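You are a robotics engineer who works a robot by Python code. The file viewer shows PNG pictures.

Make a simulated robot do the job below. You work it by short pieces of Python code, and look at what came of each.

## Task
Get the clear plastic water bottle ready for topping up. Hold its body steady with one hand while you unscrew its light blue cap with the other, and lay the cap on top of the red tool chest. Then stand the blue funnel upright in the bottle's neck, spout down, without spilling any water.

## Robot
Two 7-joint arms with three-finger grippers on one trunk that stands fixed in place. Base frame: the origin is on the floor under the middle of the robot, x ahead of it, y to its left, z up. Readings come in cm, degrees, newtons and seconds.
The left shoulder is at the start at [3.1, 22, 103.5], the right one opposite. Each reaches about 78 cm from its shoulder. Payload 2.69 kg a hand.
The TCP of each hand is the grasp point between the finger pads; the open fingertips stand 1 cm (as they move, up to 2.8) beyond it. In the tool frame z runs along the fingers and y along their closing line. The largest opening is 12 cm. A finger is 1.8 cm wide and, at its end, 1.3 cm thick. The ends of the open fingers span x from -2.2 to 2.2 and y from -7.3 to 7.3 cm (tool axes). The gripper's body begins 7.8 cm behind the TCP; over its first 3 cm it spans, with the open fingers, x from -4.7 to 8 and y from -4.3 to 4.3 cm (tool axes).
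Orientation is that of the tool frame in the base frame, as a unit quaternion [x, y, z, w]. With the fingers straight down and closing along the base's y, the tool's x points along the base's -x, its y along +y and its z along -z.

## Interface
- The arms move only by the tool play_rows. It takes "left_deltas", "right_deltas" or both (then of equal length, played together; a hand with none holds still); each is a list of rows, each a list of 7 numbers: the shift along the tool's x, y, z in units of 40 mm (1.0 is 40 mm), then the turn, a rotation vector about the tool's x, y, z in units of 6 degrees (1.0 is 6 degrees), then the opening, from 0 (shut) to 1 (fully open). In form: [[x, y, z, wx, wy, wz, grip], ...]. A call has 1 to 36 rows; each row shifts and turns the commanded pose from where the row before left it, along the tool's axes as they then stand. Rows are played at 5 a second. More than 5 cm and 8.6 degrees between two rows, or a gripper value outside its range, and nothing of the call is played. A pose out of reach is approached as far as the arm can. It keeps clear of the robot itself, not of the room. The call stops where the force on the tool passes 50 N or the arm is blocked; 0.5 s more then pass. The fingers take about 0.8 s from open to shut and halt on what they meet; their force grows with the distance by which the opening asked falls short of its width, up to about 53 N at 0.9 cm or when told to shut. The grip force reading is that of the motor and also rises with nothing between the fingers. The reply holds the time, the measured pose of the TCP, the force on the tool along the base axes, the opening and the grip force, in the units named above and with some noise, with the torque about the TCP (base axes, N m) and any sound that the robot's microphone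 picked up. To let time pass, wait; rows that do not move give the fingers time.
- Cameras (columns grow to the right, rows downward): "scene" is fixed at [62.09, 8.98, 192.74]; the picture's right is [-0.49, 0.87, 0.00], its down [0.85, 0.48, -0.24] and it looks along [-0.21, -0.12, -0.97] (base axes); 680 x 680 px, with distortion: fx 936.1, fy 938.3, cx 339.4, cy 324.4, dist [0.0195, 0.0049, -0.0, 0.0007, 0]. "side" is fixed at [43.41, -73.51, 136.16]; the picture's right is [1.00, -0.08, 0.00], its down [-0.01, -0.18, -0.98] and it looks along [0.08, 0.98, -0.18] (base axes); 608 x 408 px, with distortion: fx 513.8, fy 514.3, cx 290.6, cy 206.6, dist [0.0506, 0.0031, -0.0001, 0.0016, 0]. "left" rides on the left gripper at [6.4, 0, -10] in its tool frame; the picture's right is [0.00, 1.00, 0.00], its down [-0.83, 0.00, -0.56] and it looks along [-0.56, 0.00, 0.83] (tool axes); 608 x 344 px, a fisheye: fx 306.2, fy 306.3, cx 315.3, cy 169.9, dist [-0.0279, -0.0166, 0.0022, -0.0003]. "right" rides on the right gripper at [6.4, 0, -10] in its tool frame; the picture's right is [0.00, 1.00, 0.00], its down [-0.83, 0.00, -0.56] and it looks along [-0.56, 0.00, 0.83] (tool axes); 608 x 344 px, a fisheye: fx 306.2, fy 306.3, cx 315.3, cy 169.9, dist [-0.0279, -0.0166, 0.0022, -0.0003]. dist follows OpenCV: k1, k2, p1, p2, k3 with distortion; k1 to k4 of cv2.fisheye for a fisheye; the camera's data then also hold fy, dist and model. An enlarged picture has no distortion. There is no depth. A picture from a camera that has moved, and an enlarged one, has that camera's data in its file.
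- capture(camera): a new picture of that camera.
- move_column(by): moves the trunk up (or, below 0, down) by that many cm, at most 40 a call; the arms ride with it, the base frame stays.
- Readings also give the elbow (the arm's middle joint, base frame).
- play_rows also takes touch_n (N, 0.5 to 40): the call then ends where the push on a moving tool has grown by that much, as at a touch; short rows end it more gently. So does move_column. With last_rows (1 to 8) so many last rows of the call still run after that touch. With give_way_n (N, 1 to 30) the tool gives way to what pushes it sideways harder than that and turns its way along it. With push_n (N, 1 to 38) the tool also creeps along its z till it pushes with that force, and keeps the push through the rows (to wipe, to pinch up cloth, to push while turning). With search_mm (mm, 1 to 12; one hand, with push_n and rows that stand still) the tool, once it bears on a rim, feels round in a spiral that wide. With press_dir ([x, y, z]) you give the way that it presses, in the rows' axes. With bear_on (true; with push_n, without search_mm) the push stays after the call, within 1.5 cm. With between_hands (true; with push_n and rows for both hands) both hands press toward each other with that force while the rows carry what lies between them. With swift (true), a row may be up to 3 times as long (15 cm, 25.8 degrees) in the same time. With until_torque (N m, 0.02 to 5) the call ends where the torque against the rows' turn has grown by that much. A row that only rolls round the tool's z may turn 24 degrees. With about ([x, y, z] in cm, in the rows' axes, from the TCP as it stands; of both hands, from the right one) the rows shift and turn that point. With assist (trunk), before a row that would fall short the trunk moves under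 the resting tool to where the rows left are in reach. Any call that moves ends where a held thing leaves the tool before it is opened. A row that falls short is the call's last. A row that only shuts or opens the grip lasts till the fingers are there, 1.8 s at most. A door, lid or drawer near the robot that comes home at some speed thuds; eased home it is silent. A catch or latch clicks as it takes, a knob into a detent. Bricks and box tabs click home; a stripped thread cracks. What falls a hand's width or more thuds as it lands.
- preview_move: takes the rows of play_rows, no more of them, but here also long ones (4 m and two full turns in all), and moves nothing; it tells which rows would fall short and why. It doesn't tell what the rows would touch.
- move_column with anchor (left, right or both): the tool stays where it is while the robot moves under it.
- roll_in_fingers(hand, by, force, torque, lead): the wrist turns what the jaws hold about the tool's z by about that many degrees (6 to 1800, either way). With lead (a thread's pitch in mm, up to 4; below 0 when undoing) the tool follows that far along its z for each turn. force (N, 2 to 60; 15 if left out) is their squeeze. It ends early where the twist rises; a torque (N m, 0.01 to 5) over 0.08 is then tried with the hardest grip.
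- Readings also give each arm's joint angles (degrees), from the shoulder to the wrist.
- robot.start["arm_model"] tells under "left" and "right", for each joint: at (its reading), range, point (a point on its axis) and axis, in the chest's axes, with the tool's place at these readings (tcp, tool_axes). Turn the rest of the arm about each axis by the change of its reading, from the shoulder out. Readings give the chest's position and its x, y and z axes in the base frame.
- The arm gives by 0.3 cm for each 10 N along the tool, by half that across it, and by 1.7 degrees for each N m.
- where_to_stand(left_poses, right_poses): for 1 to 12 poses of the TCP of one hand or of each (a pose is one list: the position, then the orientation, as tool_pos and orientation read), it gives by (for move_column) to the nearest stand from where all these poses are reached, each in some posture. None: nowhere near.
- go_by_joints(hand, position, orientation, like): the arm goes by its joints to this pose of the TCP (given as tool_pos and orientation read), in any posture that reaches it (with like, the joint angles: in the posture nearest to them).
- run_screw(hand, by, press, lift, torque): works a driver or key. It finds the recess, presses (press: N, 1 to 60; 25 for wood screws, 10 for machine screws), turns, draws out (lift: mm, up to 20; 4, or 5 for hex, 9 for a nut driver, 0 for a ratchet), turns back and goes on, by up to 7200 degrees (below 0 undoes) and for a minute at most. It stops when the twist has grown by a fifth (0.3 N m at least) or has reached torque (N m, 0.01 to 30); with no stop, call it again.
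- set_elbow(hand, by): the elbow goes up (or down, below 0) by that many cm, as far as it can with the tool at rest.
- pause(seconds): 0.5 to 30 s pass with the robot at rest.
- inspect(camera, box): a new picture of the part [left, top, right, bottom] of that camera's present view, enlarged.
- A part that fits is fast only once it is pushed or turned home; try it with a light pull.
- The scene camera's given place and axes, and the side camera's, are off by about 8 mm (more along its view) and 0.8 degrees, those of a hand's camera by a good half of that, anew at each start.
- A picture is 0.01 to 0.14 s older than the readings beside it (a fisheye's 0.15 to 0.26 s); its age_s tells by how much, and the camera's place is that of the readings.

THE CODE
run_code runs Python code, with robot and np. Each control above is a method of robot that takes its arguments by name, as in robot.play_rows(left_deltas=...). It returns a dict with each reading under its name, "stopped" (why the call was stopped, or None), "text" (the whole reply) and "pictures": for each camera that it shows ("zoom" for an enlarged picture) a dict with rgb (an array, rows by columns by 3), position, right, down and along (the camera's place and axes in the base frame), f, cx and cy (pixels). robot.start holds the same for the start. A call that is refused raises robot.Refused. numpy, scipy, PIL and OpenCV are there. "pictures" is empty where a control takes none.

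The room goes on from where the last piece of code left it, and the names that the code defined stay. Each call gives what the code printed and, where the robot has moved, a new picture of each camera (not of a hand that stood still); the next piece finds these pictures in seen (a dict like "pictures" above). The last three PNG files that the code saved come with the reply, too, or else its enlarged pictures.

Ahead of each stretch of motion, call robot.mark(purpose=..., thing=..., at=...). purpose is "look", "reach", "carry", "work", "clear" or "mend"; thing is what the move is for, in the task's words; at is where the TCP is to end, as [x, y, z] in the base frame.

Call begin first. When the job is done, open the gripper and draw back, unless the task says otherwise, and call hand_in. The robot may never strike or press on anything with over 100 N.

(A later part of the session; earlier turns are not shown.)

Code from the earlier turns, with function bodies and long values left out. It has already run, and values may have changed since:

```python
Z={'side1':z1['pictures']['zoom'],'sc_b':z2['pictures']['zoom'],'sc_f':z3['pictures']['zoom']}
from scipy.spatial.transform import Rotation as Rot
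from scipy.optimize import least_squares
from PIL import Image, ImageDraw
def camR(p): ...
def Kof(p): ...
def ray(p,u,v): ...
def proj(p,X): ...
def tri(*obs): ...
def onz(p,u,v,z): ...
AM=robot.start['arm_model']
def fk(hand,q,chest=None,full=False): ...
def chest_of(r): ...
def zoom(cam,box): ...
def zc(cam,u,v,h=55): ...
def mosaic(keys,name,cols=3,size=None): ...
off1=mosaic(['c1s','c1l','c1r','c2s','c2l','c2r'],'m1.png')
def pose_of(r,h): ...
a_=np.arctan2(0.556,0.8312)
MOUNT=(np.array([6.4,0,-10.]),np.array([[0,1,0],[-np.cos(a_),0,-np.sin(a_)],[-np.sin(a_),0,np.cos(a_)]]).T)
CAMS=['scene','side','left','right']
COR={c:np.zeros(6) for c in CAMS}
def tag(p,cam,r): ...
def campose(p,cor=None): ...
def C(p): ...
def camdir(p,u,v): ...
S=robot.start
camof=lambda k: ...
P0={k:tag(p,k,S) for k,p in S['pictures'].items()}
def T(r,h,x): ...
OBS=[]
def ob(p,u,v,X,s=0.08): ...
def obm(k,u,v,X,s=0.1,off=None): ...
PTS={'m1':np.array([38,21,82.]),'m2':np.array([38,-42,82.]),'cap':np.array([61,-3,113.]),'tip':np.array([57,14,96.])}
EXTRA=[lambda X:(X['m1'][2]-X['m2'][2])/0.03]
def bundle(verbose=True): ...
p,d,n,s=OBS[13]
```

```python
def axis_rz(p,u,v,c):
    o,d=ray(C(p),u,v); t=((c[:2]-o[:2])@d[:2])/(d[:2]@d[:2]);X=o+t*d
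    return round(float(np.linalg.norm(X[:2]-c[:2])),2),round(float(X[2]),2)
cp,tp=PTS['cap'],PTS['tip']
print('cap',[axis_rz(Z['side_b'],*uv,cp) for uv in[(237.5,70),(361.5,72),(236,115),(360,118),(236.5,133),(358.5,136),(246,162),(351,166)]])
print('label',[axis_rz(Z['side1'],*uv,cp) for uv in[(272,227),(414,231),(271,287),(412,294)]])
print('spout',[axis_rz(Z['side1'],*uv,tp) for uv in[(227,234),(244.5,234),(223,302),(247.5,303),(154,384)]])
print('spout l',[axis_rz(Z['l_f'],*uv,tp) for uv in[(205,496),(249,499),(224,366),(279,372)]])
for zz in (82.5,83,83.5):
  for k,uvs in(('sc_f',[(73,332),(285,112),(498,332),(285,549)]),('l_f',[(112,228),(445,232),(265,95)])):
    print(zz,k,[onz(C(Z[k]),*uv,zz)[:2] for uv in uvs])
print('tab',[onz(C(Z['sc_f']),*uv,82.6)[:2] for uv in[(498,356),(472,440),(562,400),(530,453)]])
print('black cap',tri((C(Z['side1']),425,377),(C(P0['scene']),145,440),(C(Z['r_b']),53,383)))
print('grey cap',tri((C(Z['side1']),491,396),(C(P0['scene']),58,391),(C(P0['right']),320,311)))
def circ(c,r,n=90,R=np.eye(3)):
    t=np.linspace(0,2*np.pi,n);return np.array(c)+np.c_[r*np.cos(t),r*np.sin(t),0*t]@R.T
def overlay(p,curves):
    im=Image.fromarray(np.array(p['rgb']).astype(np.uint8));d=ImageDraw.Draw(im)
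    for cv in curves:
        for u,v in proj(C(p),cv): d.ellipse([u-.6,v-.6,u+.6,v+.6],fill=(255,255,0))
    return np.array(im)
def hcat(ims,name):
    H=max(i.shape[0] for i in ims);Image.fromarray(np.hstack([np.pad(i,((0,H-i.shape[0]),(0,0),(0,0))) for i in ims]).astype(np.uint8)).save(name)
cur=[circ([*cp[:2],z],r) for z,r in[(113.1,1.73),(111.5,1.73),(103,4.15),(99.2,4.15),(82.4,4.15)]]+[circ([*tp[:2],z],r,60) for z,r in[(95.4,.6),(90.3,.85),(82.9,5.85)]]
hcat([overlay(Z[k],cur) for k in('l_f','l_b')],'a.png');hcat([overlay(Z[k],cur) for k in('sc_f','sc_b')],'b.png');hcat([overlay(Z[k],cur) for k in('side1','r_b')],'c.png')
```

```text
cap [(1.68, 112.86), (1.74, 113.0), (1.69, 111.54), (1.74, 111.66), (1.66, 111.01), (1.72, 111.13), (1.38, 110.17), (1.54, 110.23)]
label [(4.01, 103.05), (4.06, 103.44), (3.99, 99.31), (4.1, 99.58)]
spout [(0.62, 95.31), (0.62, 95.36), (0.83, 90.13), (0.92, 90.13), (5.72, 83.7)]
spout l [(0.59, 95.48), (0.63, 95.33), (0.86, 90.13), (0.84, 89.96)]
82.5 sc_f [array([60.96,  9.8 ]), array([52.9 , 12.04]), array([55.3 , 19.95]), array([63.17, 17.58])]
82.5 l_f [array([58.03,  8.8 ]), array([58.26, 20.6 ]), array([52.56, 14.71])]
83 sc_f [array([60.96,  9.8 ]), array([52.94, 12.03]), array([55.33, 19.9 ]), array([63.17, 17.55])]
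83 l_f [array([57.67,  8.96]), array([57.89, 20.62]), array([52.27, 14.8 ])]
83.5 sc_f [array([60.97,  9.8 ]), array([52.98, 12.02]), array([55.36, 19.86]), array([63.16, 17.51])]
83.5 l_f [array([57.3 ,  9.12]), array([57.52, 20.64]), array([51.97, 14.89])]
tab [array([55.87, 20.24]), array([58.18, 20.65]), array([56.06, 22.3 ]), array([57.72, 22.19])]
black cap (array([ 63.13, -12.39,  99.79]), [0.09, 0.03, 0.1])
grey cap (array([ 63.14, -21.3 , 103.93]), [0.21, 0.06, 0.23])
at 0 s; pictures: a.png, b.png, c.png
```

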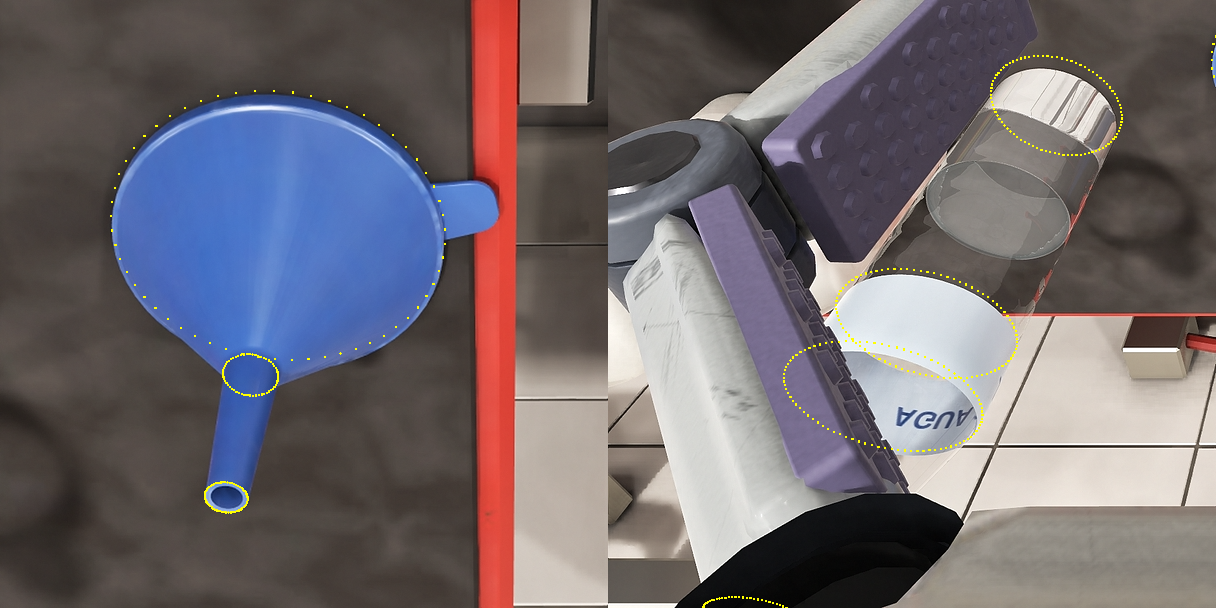

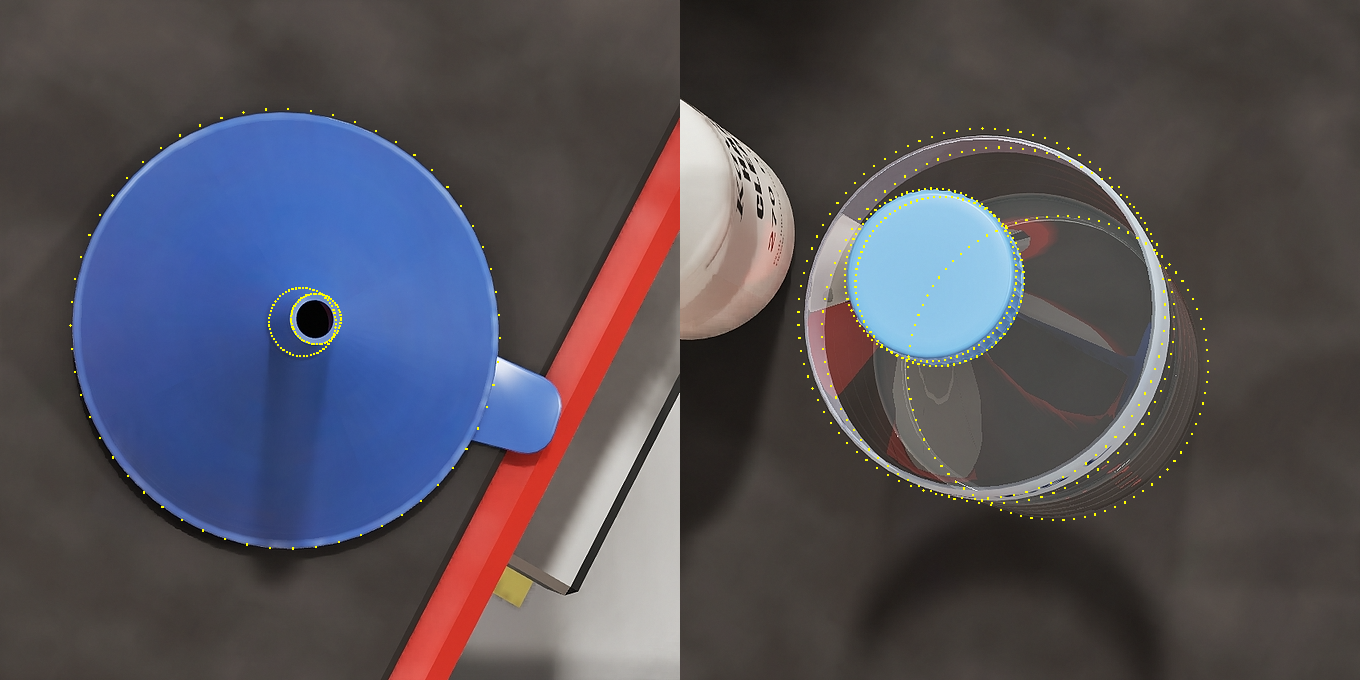

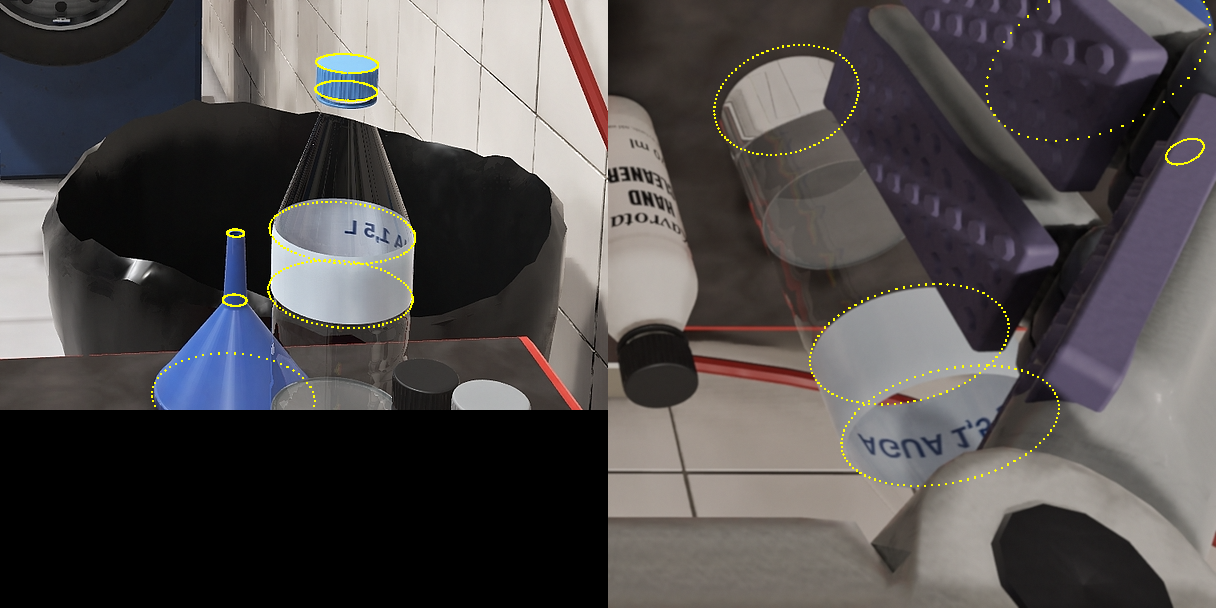

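```python
def Rz(a): return Rot.from_euler('z',a,degrees=True).as_matrix()
def Rv(v,a): v=np.array(v,float);return Rot.from_rotvec(v/np.linalg.norm(v)*np.radians(a)).as_matrix()
RD=Rot.from_quat([0,1,0,0]).as_matrix()
def Rside(yaw,roll=0,pitch=0):  # roll 0: camera below
    return Rz(yaw)@Rv([0,1,0],-90+pitch)@RD@Rz(roll)
def ik(h,p,R,q0,wm=0.004):
    rg=np.array(AM[h]['range']);mid=rg.mean(1);hw=(rg[:,1]-rg[:,0])/2
    def f(q):
        pp,RR=fk(h,q);return np.r_[pp-p,20*Rot.from_matrix(RR@R.T).as_rotvec(),0.15*((q-mid)/hw)**5,wm*0.1*(q-q0)]
    r=least_squares(f,np.clip(q0,rg[:,0]+.5,rg[:,1]-.5),bounds=(rg[:,0],rg[:,1]),max_nfev=80)
    return r.x,round(float(np.linalg.norm(r.fun[:6])),2)
qR=np.array(S['right_joint angles']);qL=np.array(S['left_joint angles'])
B0=np.array([61.3,-1.86,99.0])
for yaw in(-10,-20,-30): print('L',yaw,ik('left',B0,Rside(yaw),qL))
for g,t in[((43.2,-17,99),0),((48,-8,100.5),12),((50,-5,100.5),18),((52,-4,100.5),20),((54,-3,100.5),25),((58,-2,100.5),30)]:
    g=np.array(g);d=np.array([3,-22,0])-g;d[2]=0;d/=np.linalg.norm(d);Rt=Rv(np.cross([0,0,1],d),t)
    for hgt in(15.4,19):
        q,e=ik('right',g+Rt@[0,0,hgt],Rt@RD,qR);print(g,t,hgt,q,e)
    q,e=ik('left',g,Rt@Rside(-25),qL);print('   L',q,e,np.array(fk('left',q,full=True)[2])[[3,5]].ravel())
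o,d=ray(C(Z['side_h']),124,78);print('cam housing',o+d*(-23.5-o[1])/d[1])
```

```text
L -10 (array([ 142.41,   -5.85,   34.98,   95.3 , -164.  ,  -64.27,  147.  ]), 0.01)
L -20 (array([ 151.7 ,  -21.44,   17.69,   96.32, -164.  ,  -55.89,  172.  ]), 2.12)
L -30 (array([  62.63,    7.72,  147.  ,   96.17, -164.  ,  -40.  ,   15.73]), 0.57)
[ 43.2 -17.   99. ] 0 15.4 [ 161.62   16.56   55.72   55.02  -40.69 -109.23   30.95] 0.0
[ 43.2 -17.   99. ] 0 19 [ 164.88    6.38   37.84   39.39  -26.43 -114.28   19.29] 0.0
   L [ 139.14  -14.3    60.31  111.68 -162.29  -85.43  133.31] 0.0 [ 27.27  12.42 116.62  23.22  -7.69  99.01]
[ 48.   -8.  100.5] 12 15.4 [ 156.53   13.57   75.19   57.44  -53.83 -102.79   44.63] 0.0
[ 48.   -8.  100.5] 12 19 [ 160.46    8.76   70.45   46.75  -48.87 -107.3    38.8 ] 0.0
   L [ 158.84  -23.     34.23  119.05 -164.    -83.2   161.92] 0.96 [ 21.22   9.14 122.32  27.73   0.4   97.59]
[ 50.   -5.  100.5] 18 15.4 [153.27  15.47  83.45  64.13 -61.57 -98.41  51.53] 0.0
[ 50.   -5.  100.5] 18 19 [ 157.07   12.83   82.4    56.85  -58.69 -102.58   47.97] 0.0
   L [ 157.06  -23.     29.75  118.26 -164.    -86.2   160.29] 2.49 [ 21.94   9.32 121.73  29.16   1.89  96.77]
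[ 52.   -4.  100.5] 20 15.4 [151.88  13.96  83.93  61.86 -63.73 -96.57  50.67] 0.0
[ 52.   -4.  100.5] 20 19 [ 155.62   11.65   83.25   55.2   -60.98 -100.69   47.41] 0.0
   L [ 155.35  -23.     27.12  114.91 -164.    -85.05  159.68] 3.23 [ 22.56   9.42 121.14  30.92   2.11  96.5 ]
[ 54.   -3.  100.5] 25 15.4 [149.2   16.82  88.35  68.23 -70.06 -92.86  54.75] 0.0
[ 54.   -3.  100.5] 25 19 [152.77  15.69  89.06  63.86 -67.77 -96.81  52.72] 0.0
   L [  50.15   10.16  147.    106.24 -164.    -20.04   -8.91] 3.77 [20.56 25.62 80.25 38.2  10.51 94.07]
[ 58.   -2.  100.5] 30 15.4 [146.    16.63  89.87  68.1  -76.13 -88.27  54.61] 0.0
[ 58.   -2.  100.5] 30 19 [149.36  16.4   91.32  65.73 -74.11 -92.16  53.46] 0.0
   L [  53.97    8.99  147.     95.14 -164.     -9.76  -12.37] 2.61 [22.1  25.03 81.42 41.96 10.56 92.67]
cam housing [ 25.92 -23.5  125.5 ]
at 0 s; pictures: none, as the robot has not moved
```

```python
from scipy.spatial.transform import Slerp
from scipy.interpolate import PchipInterpolator
CMD={h:pose_of(S,h) for h in('left','right')}
CMD['left']=(CMD['left'][0],RD);CMD['right']=(CMD['right'][0],RD)
GR={'left':1.0,'right':1.0}
def rows_from(start,poses):
    p,R=start;rows=[]
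    for p2,R2,g in poses:
        rows.append([*(R.T@(np.array(p2)-p)/4),*(np.degrees(Rot.from_matrix(R.T@R2).as_rotvec())/6),float(np.clip(g,0,1))]);p,R=np.array(p2,float),R2
    return [[float(v) for v in r] for r in rows]
def ease(n,a=0.25,b=0.25):
    t=(np.arange(n)+.5)/n;v=np.minimum(1,np.minimum(t/a if a else 1,(1-t)/b if b else 1));v=np.ones(n)*v;return np.cumsum(v)/v.sum()
def bez(ps,s):
    ps=[np.array(p,float) for p in ps]
    def ev(t):
        q=list(ps)
        while len(q)>1:q=[a*(1-t)+b*t for a,b in zip(q,q[1:])]
        return q[0]
    tt=np.linspace(0,1,200);X=np.array([ev(t) for t in tt]);L=np.r_[0,np.cumsum(np.linalg.norm(np.diff(X,axis=0),axis=1))]
    if L[-1]<1e-6:return [ps[-1] for _ in s]
    return [ev(np.interp(x*L[-1],L,tt)) for x in s]
def path(start,g0,pts,R1,g1,n,rs=(0,1),gs=(0,1),a=.25,b=.25):
    s=ease(n,a,b);P=bez([start[0]]+list(pts),s);sl=Slerp([0,1],Rot.from_matrix([start[1],R1]))
    u=lambda x,r:float(np.clip((x-r[0])/(r[1]-r[0]),0,1))
    return [(P[i],sl(u(s[i],rs)).as_matrix(),g0+(g1-g0)*u(s[i],gs)) for i in range(n)]
def prev(**kw):
    r=robot.preview_move(**{h+'_deltas':rows_from(CMD[h],v) for h,v in kw.items()});print(r['text']);return r
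rng=np.random.default_rng(0);rg=np.array(AM['left']['range'])
for k in range(14):
    q,e=ik('left',B0,Rside(-20),rng.uniform(rg[:,0],rg[:,1]),wm=0.02)
    if e<.05:print(q.round(0),fk('left',q,full=True)[2][3])
for yaw in(-10,-20,-30):
    Rg=Rside(yaw);pre=B0-Rg[:,2]*9
    pl=path(CMD['left'],1,[pre-Rg[:,2]*8+[0,0,3],pre],Rg,.88,18)
    pl+=path(pl[-1][:2],.88,[B0],Rg,.88,5)
    r=prev(left=pl)
print(r)
```

```text
[  79.   18.  118.   97.   -9.   51. -116.] [28.65 28.53 90.9 ]
[141.   1.  35.  97.   0.  58. -29.] [ 28.52  21.07 117.65]
[125.  17.  59.  97.  -4.  57. -57.] [ 30.71  27.98 110.63]
[  86.   21.  109.   97.   -9.   52. -107.] [29.53 29.79 93.82]
[112.  22.  76.  97.  -6.  56. -75.] [ 31.02  30.3  104.71]
[126.  16.  58.  97.  -4.  57. -57.] [ 30.69  27.91 110.75]
[ 94.  23.  99.  97.  -8.  54. -97.] [30.25 30.57 97.03]
every row is in reach
left hand would fall short: row 15, 16, 17, 19, 20, 21, 23 (row 15: joint 5 at its end (1 is at the shoulder); short by 1.5 cm and 4.0 degrees; another posture of the arm reaches the last pose; with assist the robot looks for a place from which the rows are in reach)
left hand would fall short: row 15, 16, 17, 20, 22 (row 15: joint 5 at its end (1 is at the shoulder); short by 1.5 cm and 4.0 degrees; another posture of the arm reaches the last pose; with assist the robot looks for a place from which the rows are in reach)
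{'stopped': None, 'text': 'left hand would fall short: row 15, 16, 17, 20, 22 (row 15: joint 5 at its end (1 is at the shoulder); short by 1.5 cm and 4.0 degrees; another posture of the arm reaches the last pose; with assist the robot looks for a place from which the rows are in reach)', 'left hand would fall short': 'row 15, 16, 17, 20, 22 (row 15: joint 5 at its end (1 is at the shoulder); short by 1.5 cm and 4.0 degrees; another posture of the arm reaches the last pose; with assist the robot looks for a place from which the rows are in reach)', 'pictures': {}}
at 0 s; pictures: scene, side
```

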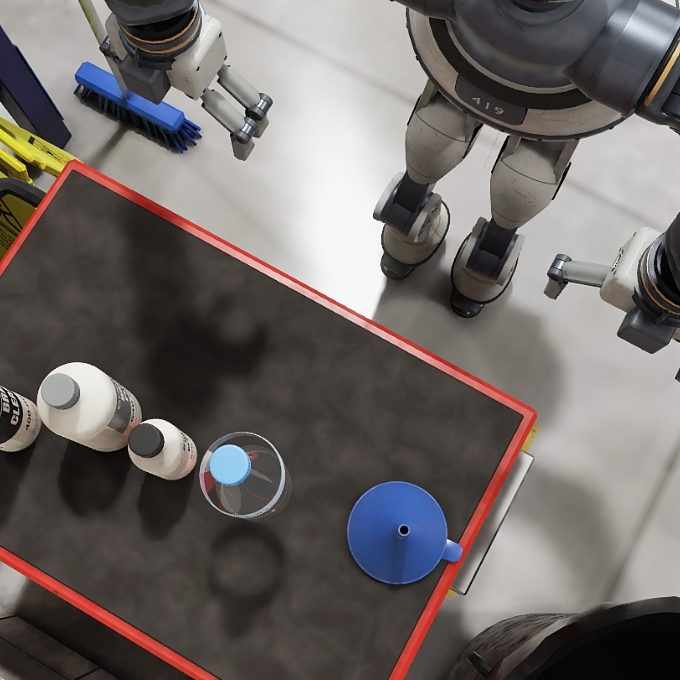

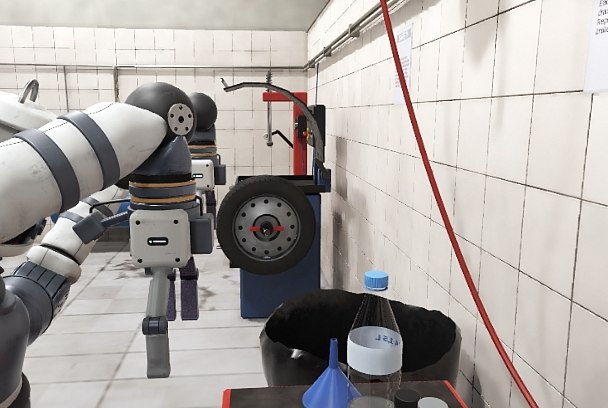

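```python
YB=-22
Rg=Rside(YB,180)
for back,up in((12,2),(14,3)):
  pre=B0-Rg[:,2]*back+[0,0,up]
  for q0 in([100,23,90,110,-7,55,92],[85,23,105,110,-7,55,75]):
    qp,e=ik('left',pre,Rg,np.array(q0,float),wm=0.02);print(pre,qp,e,fk('left',qp,full=True)[2][3])
for t in np.linspace(0,1,11):
    p,R,pts=fk('left',qL+(qp-qL)*t,full=True);print(round(t,1),p,R[:,2],pts[3],pts[5])
for xy in((43,-15),(43,-18)):
    g=np.array([*xy,114.4])
    pl=path(CMD['right'],1,[g+[0,0,1.5]],RD,.7,4)+[(g,RD,.3)]+[(g+[0,0,.05*i],RD@Rz(-15*i),.3) for i in range(1,13)]+[(g+[0,0,.6+i],RD@Rz(-180),.3) for i in range(1,5)]
    prev(right=pl)
    for yaw in(-45,-55,-65):
        q,e=ik('left',np.array([*xy,99]),Rside(yaw,180),qp,wm=.02);print(yaw,q,e,np.array(fk('left',q,full=True)[2])[[3,5]].ravel())
```

```text
[ 50.17   2.64 101.  ] [102.54  38.3   90.   129.55  -5.04  69.25  89.88] 0.0 [ 27.51  37.82 101.2 ]
[ 50.17   2.64 101.  ] [ 88.48  36.83 104.91 129.55  -5.04  68.19  77.04] 0.0 [26.81 37.26 95.88]
[ 48.32   3.38 102.  ] [103.88  40.24  90.59 134.41  -3.09  72.13  89.26] 0.0 [ 27.    38.65 101.84]
[ 48.32   3.38 102.  ] [ 89.54  38.67 105.49 134.4   -3.14  71.48  76.74] 0.0 [26.47 38.06 96.51]
0.0 [ 33.71  22.   114.38] [ 0. -0. -1.] [ 15.47  38.   124.45] [ 33.69  22.03 136.42]
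0.1 [ 36.41  14.12 110.63] [ 0.02 -0.26 -0.97] [ 18.16  37.96 122.64] [ 35.91  19.81 131.91]
0.2 [ 37.38   6.4  108.52] [ 0.01 -0.52 -0.86] [ 20.58  37.93 120.49] [ 37.27  17.82 127.37]
0.3 [ 37.47  -0.28 108.2 ] [-0.02 -0.74 -0.67] [ 22.69  37.92 118.03] [ 37.84  16.08 122.96]
0.4 [ 37.58  -5.28 109.28] [-0.01 -0.9  -0.43] [ 24.46  37.91 115.31] [ 37.7   14.6  118.79]
0.5 [ 38.41  -8.23 111.  ] [ 0.07 -0.98 -0.18] [ 25.84  37.91 112.38] [ 36.96  13.41 114.95]
0.6 [ 40.24  -9.06 112.39] [ 0.2  -0.98  0.04] [ 26.82  37.92 109.29] [ 35.72  12.5  111.51]
0.7 [ 42.85  -7.95 112.53] [ 0.4  -0.9   0.18] [ 27.38  37.94 106.11] [ 34.1   11.87 108.49]
0.8 [ 45.63  -5.24 110.84] [ 0.61 -0.76  0.22] [ 27.5   37.97 102.87] [ 32.2   11.53 105.91]
0.9 [ 47.72  -1.33 107.21] [ 0.8  -0.58  0.16] [27.2  38.01 99.66] [ 30.1   11.46 103.75]
1.0 [ 48.32   3.38 102.  ] [ 0.93 -0.37  0.  ] [26.47 38.06 96.51] [ 27.88  11.64 101.99]
right hand would fall short: row 21 (row 21: joint 6 at its end (1 is at the shoulder); short by 0.4 cm and 0.0 degrees; another posture of the arm reaches the last pose; with assist the robot looks for a place from which the rows are in reach)
-45 [ 89.44  15.54  97.24 120.47  -7.45  58.13  77.46] 0.0 [30.48 27.09 94.73 27.41  0.58 99.  ]
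-55 [ 90.72  21.08  97.78 118.47  -3.04  41.08  76.61] 0.0 [30.07 29.86 95.55 30.35  3.05 99.  ]
-65 [ 93.61  24.79  96.4  113.83   1.34  23.39  76.08] 0.0 [29.87 31.65 97.   33.68  4.97 99.  ]
every row is in reach
-45 [ 89.84   9.54  96.66 115.28  -8.09  58.97  77.65] 0.0 [30.89 24.05 94.77 27.41 -2.42 99.  ]
-55 [ 90.97  15.04  97.33 113.88  -3.71  42.51  76.61] 0.0 [30.75 26.84 95.46 30.35  0.05 99.  ]
-65 [ 93.62  18.85  96.27 109.74   0.89  25.21  75.86] 0.0 [30.7  28.74 96.79 33.68  1.97 99.  ]
at 0 s; pictures: scene, side
```

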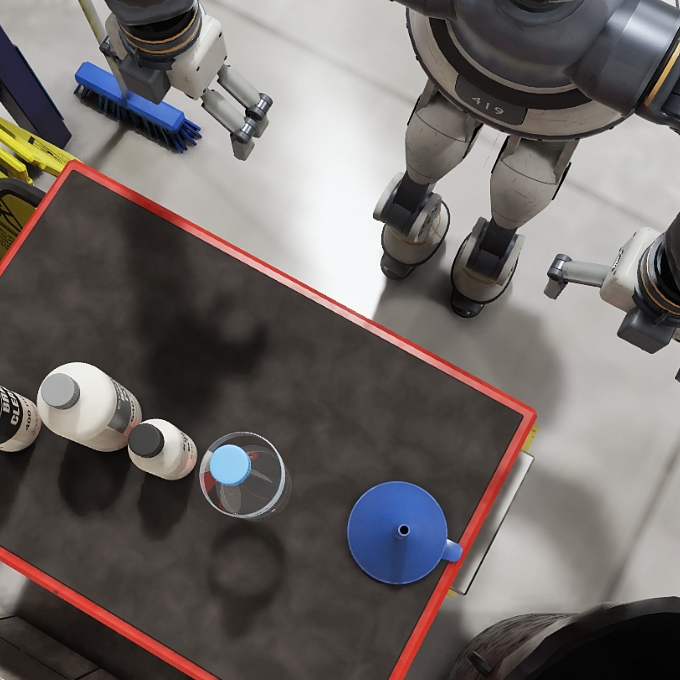

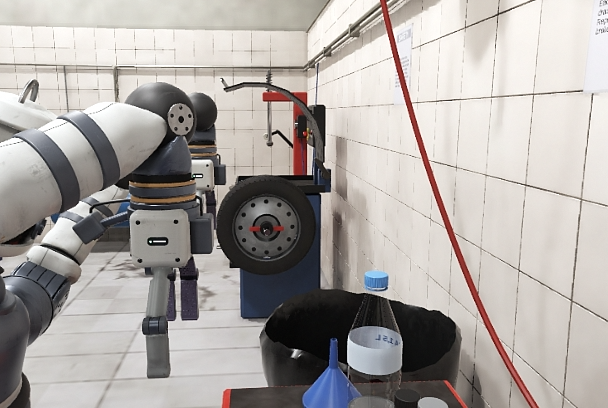

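```python
B0=np.array([61.3,-1.86,99.8])
G0=B0-Rg[:,2]*0.2
pre=G0-Rg[:,2]*8.5+[0,0,.3]
qp,e=ik('left',pre,Rg,np.array([105,30,85,120,-5,65,95.]),wm=0.02);print(qp,e)
n=30;s=ease(n,.1,.12);P=bez([CMD['left'][0],pre-Rg[:,2]*7+[0,0,2],pre],s)
pl=[];
for i in range(n):
    qn=qL+(qp-qL)*s[i]
    r=least_squares(lambda x:np.r_[fk('left',np.r_[x,qn[4:]])[0]-P[i],0.003*(x-qn[:4])],qn[:4]);q=np.r_[r.x,qn[4:]]
    p,R,pts=fk('left',q,full=True);R=Rot.from_matrix(R).as_matrix()
    if i==n-1:R=Rg
    pl.append((P[i],R,1-.11*s[i]))
    if i%3==2:print(P[i],R[:,2],q.round(0),pts[3])
rw=np.array(rows_from(CMD['left'],pl));print(np.linalg.norm(rw[:,3:6],axis=1)*6)
plA=pl
prev(left=pl+[(G0,Rg,.89),(G0+[0,0,2],Rg,.89),(np.array([50,-6,102]),Rside(-35,180),.89),(np.array([43,-18,102]),Rside(-50,180),.89)]);
```

```text
[105.91  34.67  84.97 121.34  -6.38  64.98  94.84] 0.0
[ 34.77  20.82 113.72] [ 0.08 -0.19 -0.98] [ 170.   44.   67.   89.  -42. -102.   49.] [ 14.53  40.39 122.99]
[ 36.63  18.28 111.96] [ 0.17 -0.54 -0.83] [166.  56.  67.  98. -38. -82.  54.] [ 13.45  44.74 118.53]
[ 38.53  15.77 110.22] [ 0.22 -0.78 -0.58] [158.  66.  68. 106. -34. -62.  60.] [ 12.95  47.53 113.62]
[ 40.49  13.28 108.49] [ 0.3  -0.89 -0.35] [147.  71.  70. 114. -29. -42.  65.] [ 12.87  48.65 110.3 ]
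[ 42.52  10.84 106.79] [ 0.4  -0.9  -0.18] [138.  71.  71. 121. -25. -23.  71.] [ 13.73  48.72 108.51]
[ 44.63   8.44 105.11] [ 0.52 -0.85 -0.07] [129.  68.  72. 125. -21.  -3.  76.] [ 15.86  47.95 107.48]
[ 46.86   6.12 103.49] [ 0.65 -0.76 -0.01] [121.  61.  75. 128. -17.  17.  82.] [ 19.14  46.2  106.5 ]
[ 49.27   3.94 101.94] [ 0.77 -0.64  0.02] [114.  52.  79. 128. -12.  37.  87.] [ 23.1   43.19 105.07]
[ 51.96   2.03 100.57] [ 0.88 -0.47  0.01] [108.  40.  83. 124.  -8.  57.  93.] [ 27.04  38.67 103.19]
[ 53.23   1.4  100.1 ] [ 0.93 -0.37 -0.  ] [106.  35.  85. 121.  -6.  65.  95.] [ 28.53  36.24 102.37]
[2.02 3.78 6.35 7.77 7.94 8.06 8.05 7.91 7.67 7.39 7.13 6.88 6.65 6.44 6.24 6.06 5.89 5.74 5.61 5.5  5.41 5.36 5.35 5.38 5.45 5.58 5.6  4.15 2.57 0.87]
every row is in reach
at 0 s; pictures: scene, side
```

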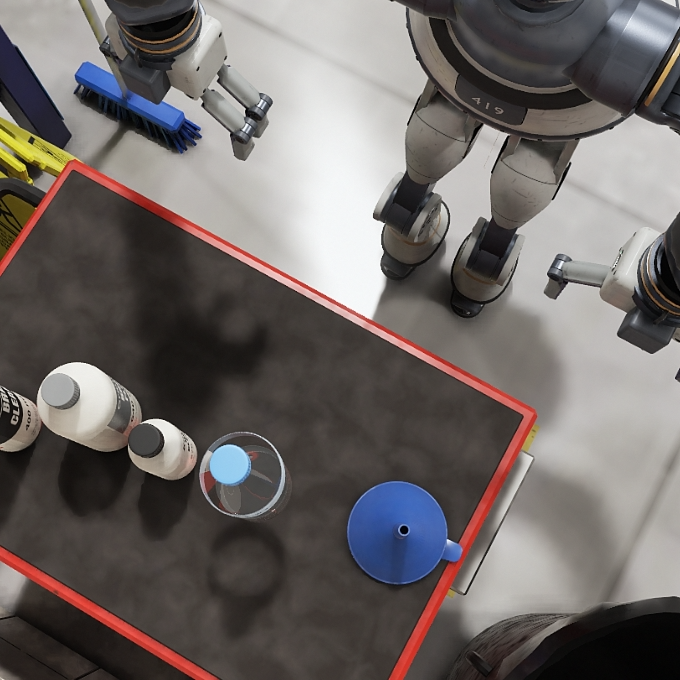

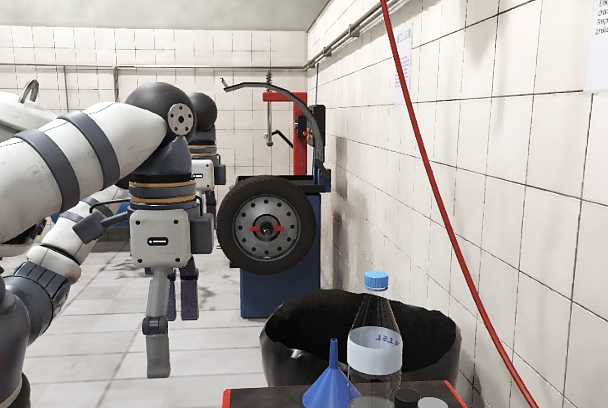

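```python
def play(opts={},**kw):
    global LAST
    r=robot.play_rows(**{h+'_deltas':rows_from(CMD[h],v) for h,v in kw.items()},**opts);LAST=r
    for h,v in kw.items():
        CMD[h]=(np.array(v[-1][0],float),v[-1][1]);GR[h]=v[-1][2]
        p,R=pose_of(r,h);print(h,'err',p-CMD[h][0],np.degrees(Rot.from_matrix(R@CMD[h][1].T).as_rotvec()))
        if r['stopped']: CMD[h]=(p,R)
    print(r['text']);return r
def mark(purpose,thing,at): robot.mark(purpose=purpose,thing=thing,at=[round(float(v),2) for v in at])
mark('reach','clear plastic water bottle',G0)
r=play(left=plA)
```

```text
left err [-0.04  0.04  0.17] [-0.08  0.02 -0.1 ]
time: 6.3
left_tool_pos: [53.19, 1.44, 100.27]
left_orientation: [0.694, -0.135, 0.694, 0.136]
left_force: [0.0, 0.3, 0.3]
left_wrist_torque: [0.0, 0.0, 0.02]
left_finger_gap: 10.81
left_finger_force: 0.0
left_joint angles: [110.5, 34.2, 79.3, 121.5, -6.6, 65.6, 99.9]
left_elbow: [28.58, 36.02, 104.59]
right_tool_pos: [34.46, -22.12, 113.73]
right_orientation: [0.0, 1.0, 0.0, 0.001]
right_force: [0.7, 0.4, 0.2]
right_wrist_torque: [0.01, 0.01, -0.04]
right_finger_gap: 12.0
right_finger_force: 0.0
right_joint angles: [169.4, 38.0, 64.7, 85.7, -44.5, -110.0, 44.9]
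right_elbow: [15.69, -37.76, 124.68]
left joints allow a turn about the tool's z of: [360.0, -140.0]
trunk travel left (down, up): [-39.9, 3.9]
chest position: [1.09, -0.03, 104.3]
chest axes: [[0.9541, 0.0, -0.2996], [0.0, 1.0, 0.0], [0.2996, 0.0, 0.9541]]
at 6 s; pictures: scene, left, side
```

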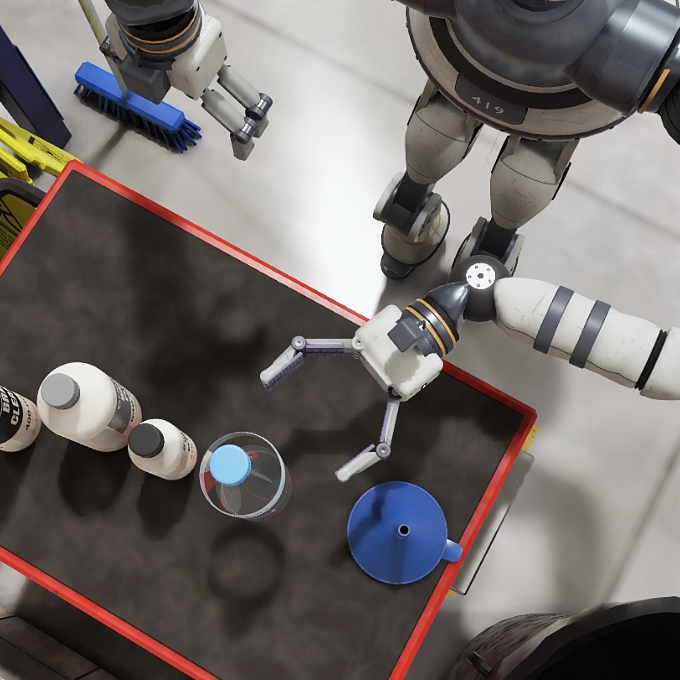

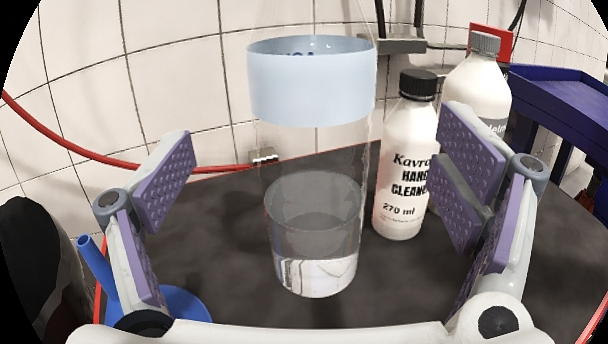

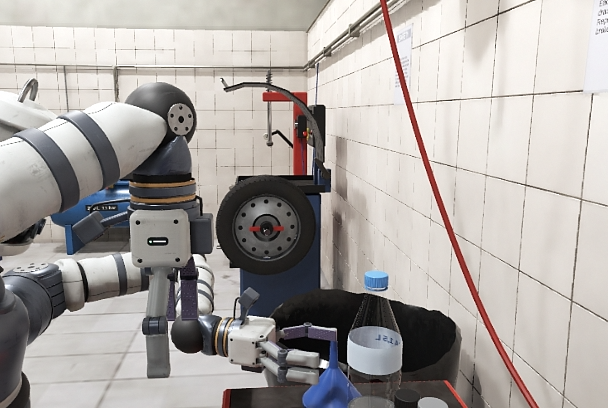

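```python
def zt(cam,box): return tag(zoom(cam,box),cam,LAST)
def zat(cam,X,h=50):
    p=tag(robot.capture(camera=cam)['pictures'][cam],cam,LAST);u,v=proj(C(p),X)[0];return tag(zc(cam,u,v,h),cam,LAST)
R1=r
Z['l_lab']=zt('left',[235,15,395,150]);Z['l_tip']=zt('left',[60,215,130,300])
cur=[circ([*B0[:2],z],rr) for z,rr in[(103.2,4.04),(99.4,4.04)]]+[circ([*tp[:2],z],rr,40) for z,rr in[(95.37,.61),(90.1,.86)]]
hcat([overlay(Z[k],cur) for k in('l_lab','l_tip')],'a.png')
print(robot.capture(camera='left').keys())
print(Z['l_lab']['position'],campose(Z['l_lab'],{'left':np.zeros(6)})[0])
```

```text
dict_keys(['stopped', 'text', 'taken', 'pictures'])
[ 43.94   5.11 106.64] [ 43.93   5.21 106.67]
at 6 s; pictures: a.png
```

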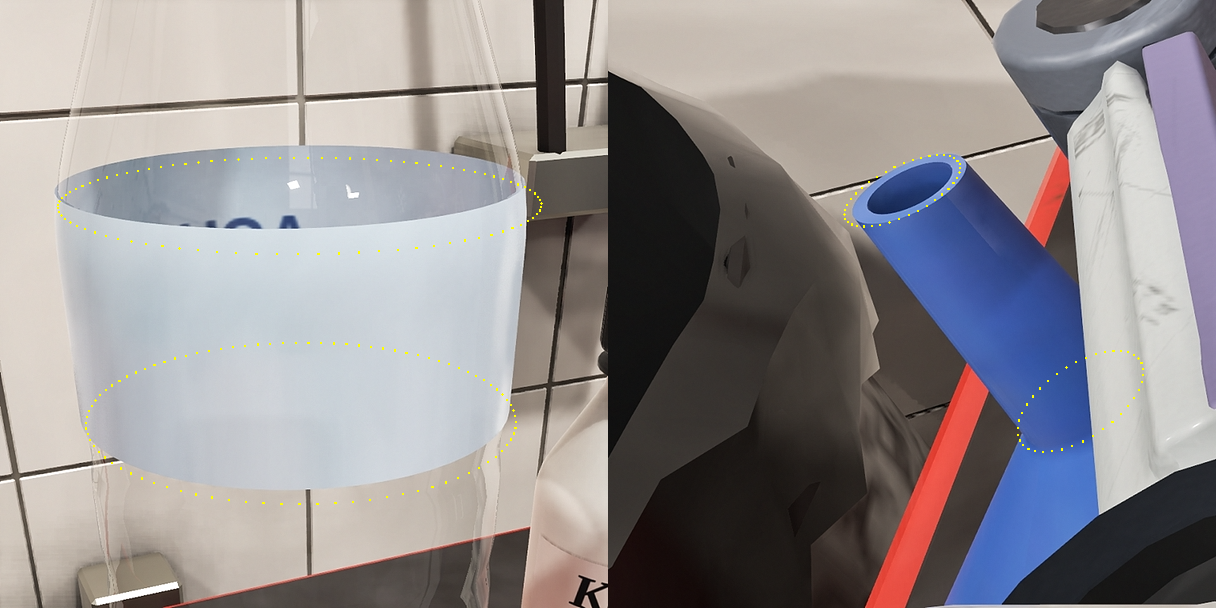

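```python
ob(Z['l_tip'],910-608,189,'tip',0.1)
B0=B0-Rg[:,1]*0.08;G0=B0-Rg[:,2]*0.15
mark('reach','clear plastic water bottle',G0)
pl=path(CMD['left'],GR['left'],[G0],Rg,9.6/12,7,gs=(.6,1))
pl+=[(G0,Rg,g/12) for g in(8.9,8.4,7.9,7.45,7.45)]
r=play(left=pl)
```

```text
left err [-0.11 -0.03 -0.07] [ 0.   -0.   -0.02]
time: 10.2
left_tool_pos: [61.08, -1.76, 99.73]
left_orientation: [0.694, -0.135, 0.694, 0.135]
left_force: [0.7, 0.1, 0.6]
left_mean force: [-0.06, -0.19, 0.14]
left_wrist_torque: [-0.03, -0.02, 0.03]
left_finger_gap: 7.55
left_finger_force: 4.5
left_joint angles: [109.3, 24.0, 80.3, 98.5, -6.6, 53.0, 101.4]
left_elbow: [30.82, 31.13, 104.21]
right_tool_pos: [34.45, -22.12, 113.72]
right_orientation: [0.0, 1.0, 0.0, 0.001]
right_force: [0.2, 0.3, -0.4]
right_mean force: [0.12, -0.03, -0.02]
right_wrist_torque: [0.02, 0.02, 0.02]
right_finger_gap: 12.0
right_finger_force: 0.0
right_joint angles: [169.4, 38.1, 64.7, 85.7, -44.4, -110.0, 44.9]
right_elbow: [15.82, -37.69, 124.49]
left joints allow a turn about the tool's z of: [200.0, -140.0]
trunk travel left (down, up): [-39.9, 3.9]
chest position: [1.09, -0.03, 104.3]
chest axes: [[0.9541, 0.0, -0.2995], [0.0, 1.0, 0.0], [0.2995, 0.0, 0.9541]]
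at 10 s; pictures: scene, left, side
```

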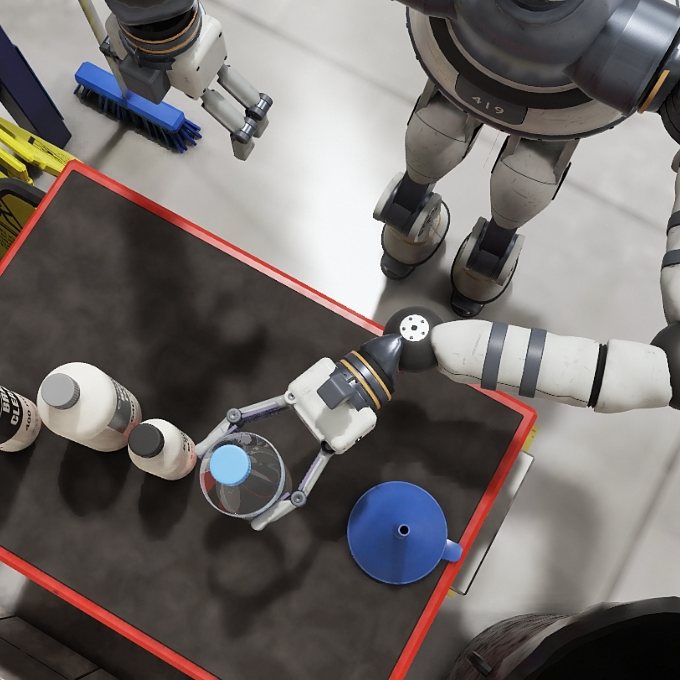

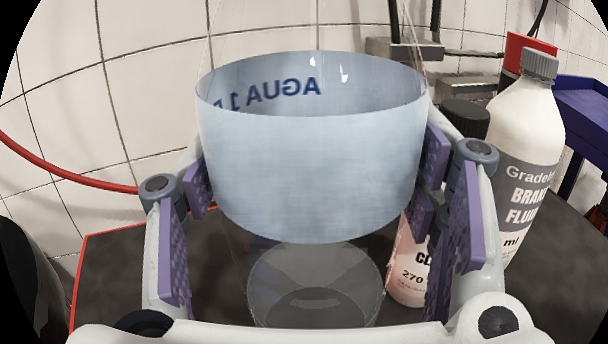

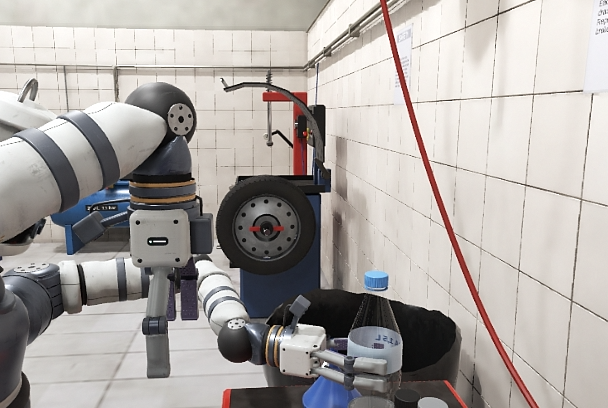

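```python
r=play(left=[(G0,Rg,6.9/12)])
Z['sc_g']=zat('scene',B0,75)
```

```text
left err [-0.08 -0.   -0.05] [-0.16  0.03 -0.02]
time: 11.3
left_tool_pos: [61.11, -1.73, 99.75]
left_orientation: [0.694, -0.134, 0.694, 0.136]
left_force: [-0.2, -0.4, -0.8]
left_mean force: [-0.43, -0.07, 0.69]
left_wrist_torque: [-0.06, -0.03, -0.06]
left_finger_gap: 7.28
left_finger_force: 24.2
left_joint angles: [109.2, 24.0, 80.3, 98.5, -6.6, 52.9, 101.5]
left_elbow: [30.82, 31.13, 104.21]
right_tool_pos: [34.45, -22.13, 113.72]
right_orientation: [0.0, 1.0, 0.0, 0.001]
right_force: [0.5, 0.1, 0.7]
right_mean force: [-0.13, -0.13, -0.16]
right_wrist_torque: [-0.01, 0.02, 0.0]
right_finger_gap: 12.0
right_finger_force: 0.0
right_joint angles: [169.4, 38.1, 64.7, 85.7, -44.4, -110.0, 44.9]
right_elbow: [15.82, -37.69, 124.49]
left joints allow a turn about the tool's z of: [200.0, -140.0]
trunk travel left (down, up): [-39.9, 3.9]
chest position: [1.08, -0.03, 104.3]
chest axes: [[0.9541, 0.0, -0.2995], [0.0, 1.0, 0.0], [0.2995, 0.0, 0.9541]]
at 11 s; pictures: scene, left, side, 075_zoom.png
```

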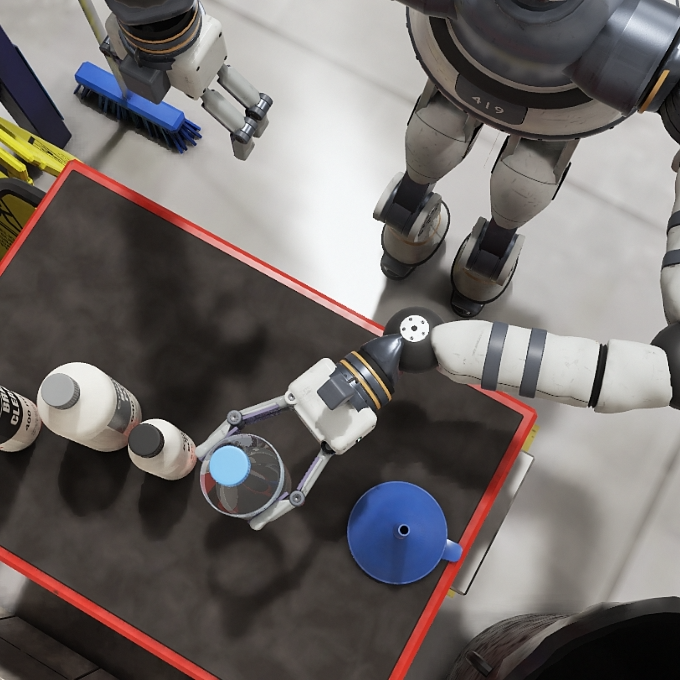

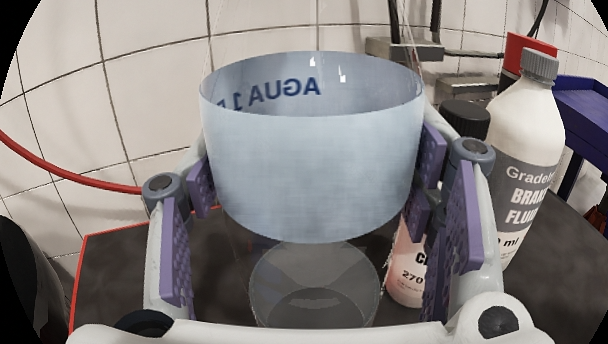

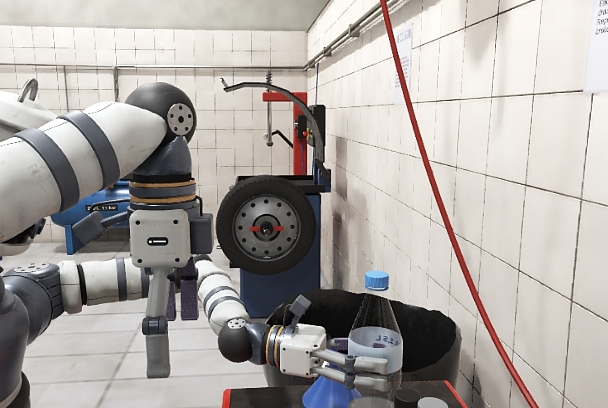

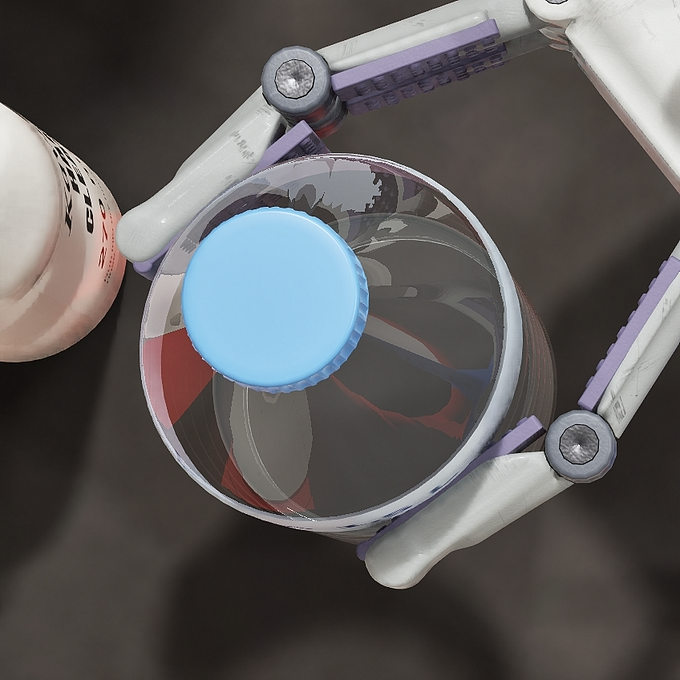

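```python
Rh=Rside(-50,180);B1=np.array([42.9,-18,99.8]);G1=B1-Rh[:,2]*0.15
def spline(start,wps,n,a=.2,b=.2):
    # wps: list of (pos,R,grip); chord-length pchip through them
    W=[start]+list(wps);Pp=np.array([w[0] for w in W],float)
    d=[max(np.linalg.norm(Pp[i+1]-Pp[i])**0.6,(np.degrees(Rot.from_matrix(W[i][1].T@W[i+1][1]).magnitude())/3)**0.6,1e-3) for i in range(len(W)-1)]
    t=np.r_[0,np.cumsum(d)];t/=t[-1];s=np.clip(ease(n,a,b),0,1)
    fp=PchipInterpolator(t,Pp);sl=Slerp(t,Rot.from_matrix([w[1] for w in W]));g=np.interp(s,t,[w[2] for w in W])
    return [(fp(x),sl(x).as_matrix(),gg) for x,gg in zip(s,g)]
def st(h): return (*CMD[h],GR[h])
def stats(h,pl):
    rw=np.array(rows_from(CMD[h],pl));print('cm',np.linalg.norm(rw[:,:3],axis=1)*4);print('deg',np.linalg.norm(rw[:,3:6],axis=1)*6)
g=GR['left']
pl=spline(st('left'),[(G0+[-.4,0,1.5],Rg,g),(np.array([53,-5.5,102.2]),Rside(-32,180),g),(G1+[.15,.3,1.4],Rh,g),(G1,Rh,g)],20,.15,.25)
stats('left',pl)
if 'every row' in prev(left=pl)['text']:
    mark('carry','clear plastic water bottle',G1)
    r=play(left=pl)
```

```text
cm [0.17 0.51 0.72 0.66 1.36 1.89 2.13 2.07 1.9  2.35 2.69 2.79 2.63 2.21 1.54 0.63 0.52 0.49 0.3  0.09]
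deg [0.   0.   0.   1.32 1.95 1.95 1.95 1.95 2.23 2.46 2.46 2.46 2.46 2.46 2.46 1.87 0.   0.   0.   0.  ]
every row is in reach
left err [ 0.16 -0.   -0.09] [-0.17 -0.37  0.17]
time: 15.5
left_tool_pos: [42.96, -17.89, 99.71]
left_orientation: [0.639, -0.298, 0.644, 0.298]
left_force: [0.2, -1.0, -4.0]
left_wrist_torque: [-0.03, 0.03, -0.03]
left_finger_gap: 7.28
left_finger_force: 24.8
left_joint angles: [109.4, 12.2, 80.7, 115.7, -9.1, 54.3, 100.9]
left_elbow: [31.96, 25.47, 103.92]
right_tool_pos: [34.47, -22.13, 113.72]
right_orientation: [0.0, 1.0, 0.0, 0.001]
right_force: [-1.1, 0.5, 0.0]
right_wrist_torque: [-0.02, 0.01, 0.0]
right_finger_gap: 12.0
right_finger_force: 0.1
right_joint angles: [169.7, 38.0, 64.8, 85.5, -44.4, -110.2, 44.9]
right_elbow: [15.79, -37.84, 124.79]
left joints allow a turn about the tool's z of: [350.0, -160.0]
trunk travel left (down, up): [-39.9, 3.9]
chest position: [1.28, -0.07, 104.06]
chest axes: [[0.9528, 0.0, -0.3036], [0.0, 1.0, 0.0001], [0.3036, -0.0001, 0.9528]]
at 15 s; pictures: scene, left, side
```

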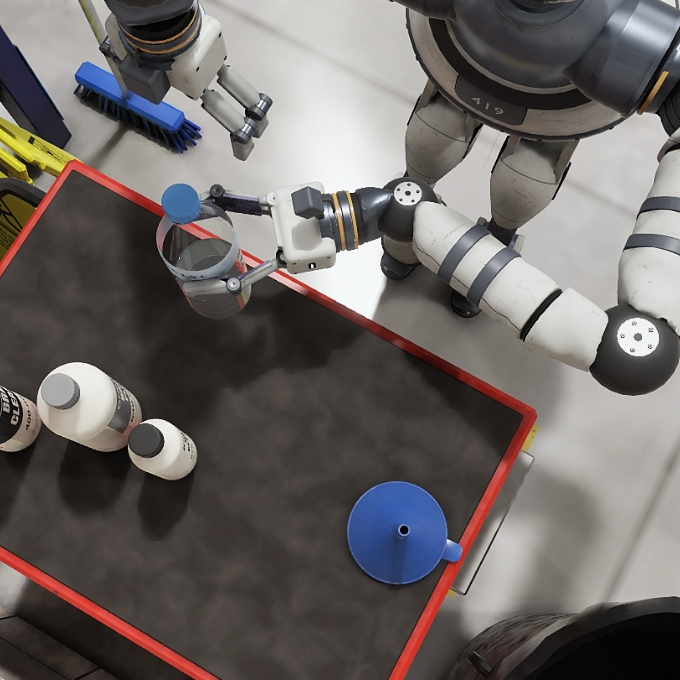

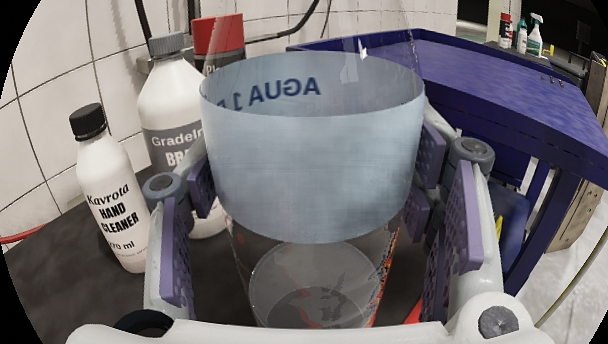

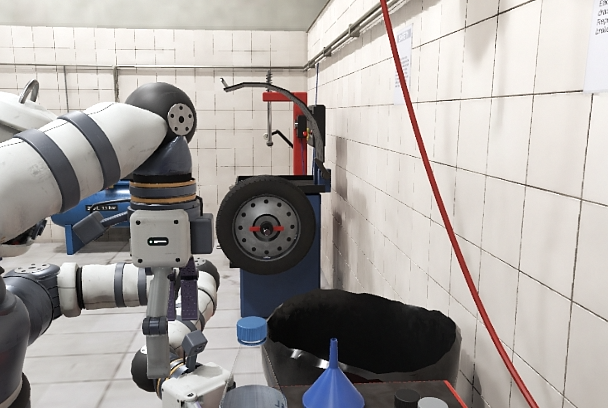

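```python
R2=r
c1=np.array([42.9,-18,112.4])
Z['side_c']=zat('side',c1,34);Z['sc_c']=zat('scene',c1,57);Z['r_c']=zat('right',c1,55)
cur=[circ([42.9,-18,z],1.72,60) for z in(113.1,111.55)]
hcat([overlay(Z[k],cur) for k in('side_c','r_c')],'a.png');hcat([overlay(Z['sc_c'],cur)],'b.png')
```

```text
at 15 s; pictures: a.png, b.png
```

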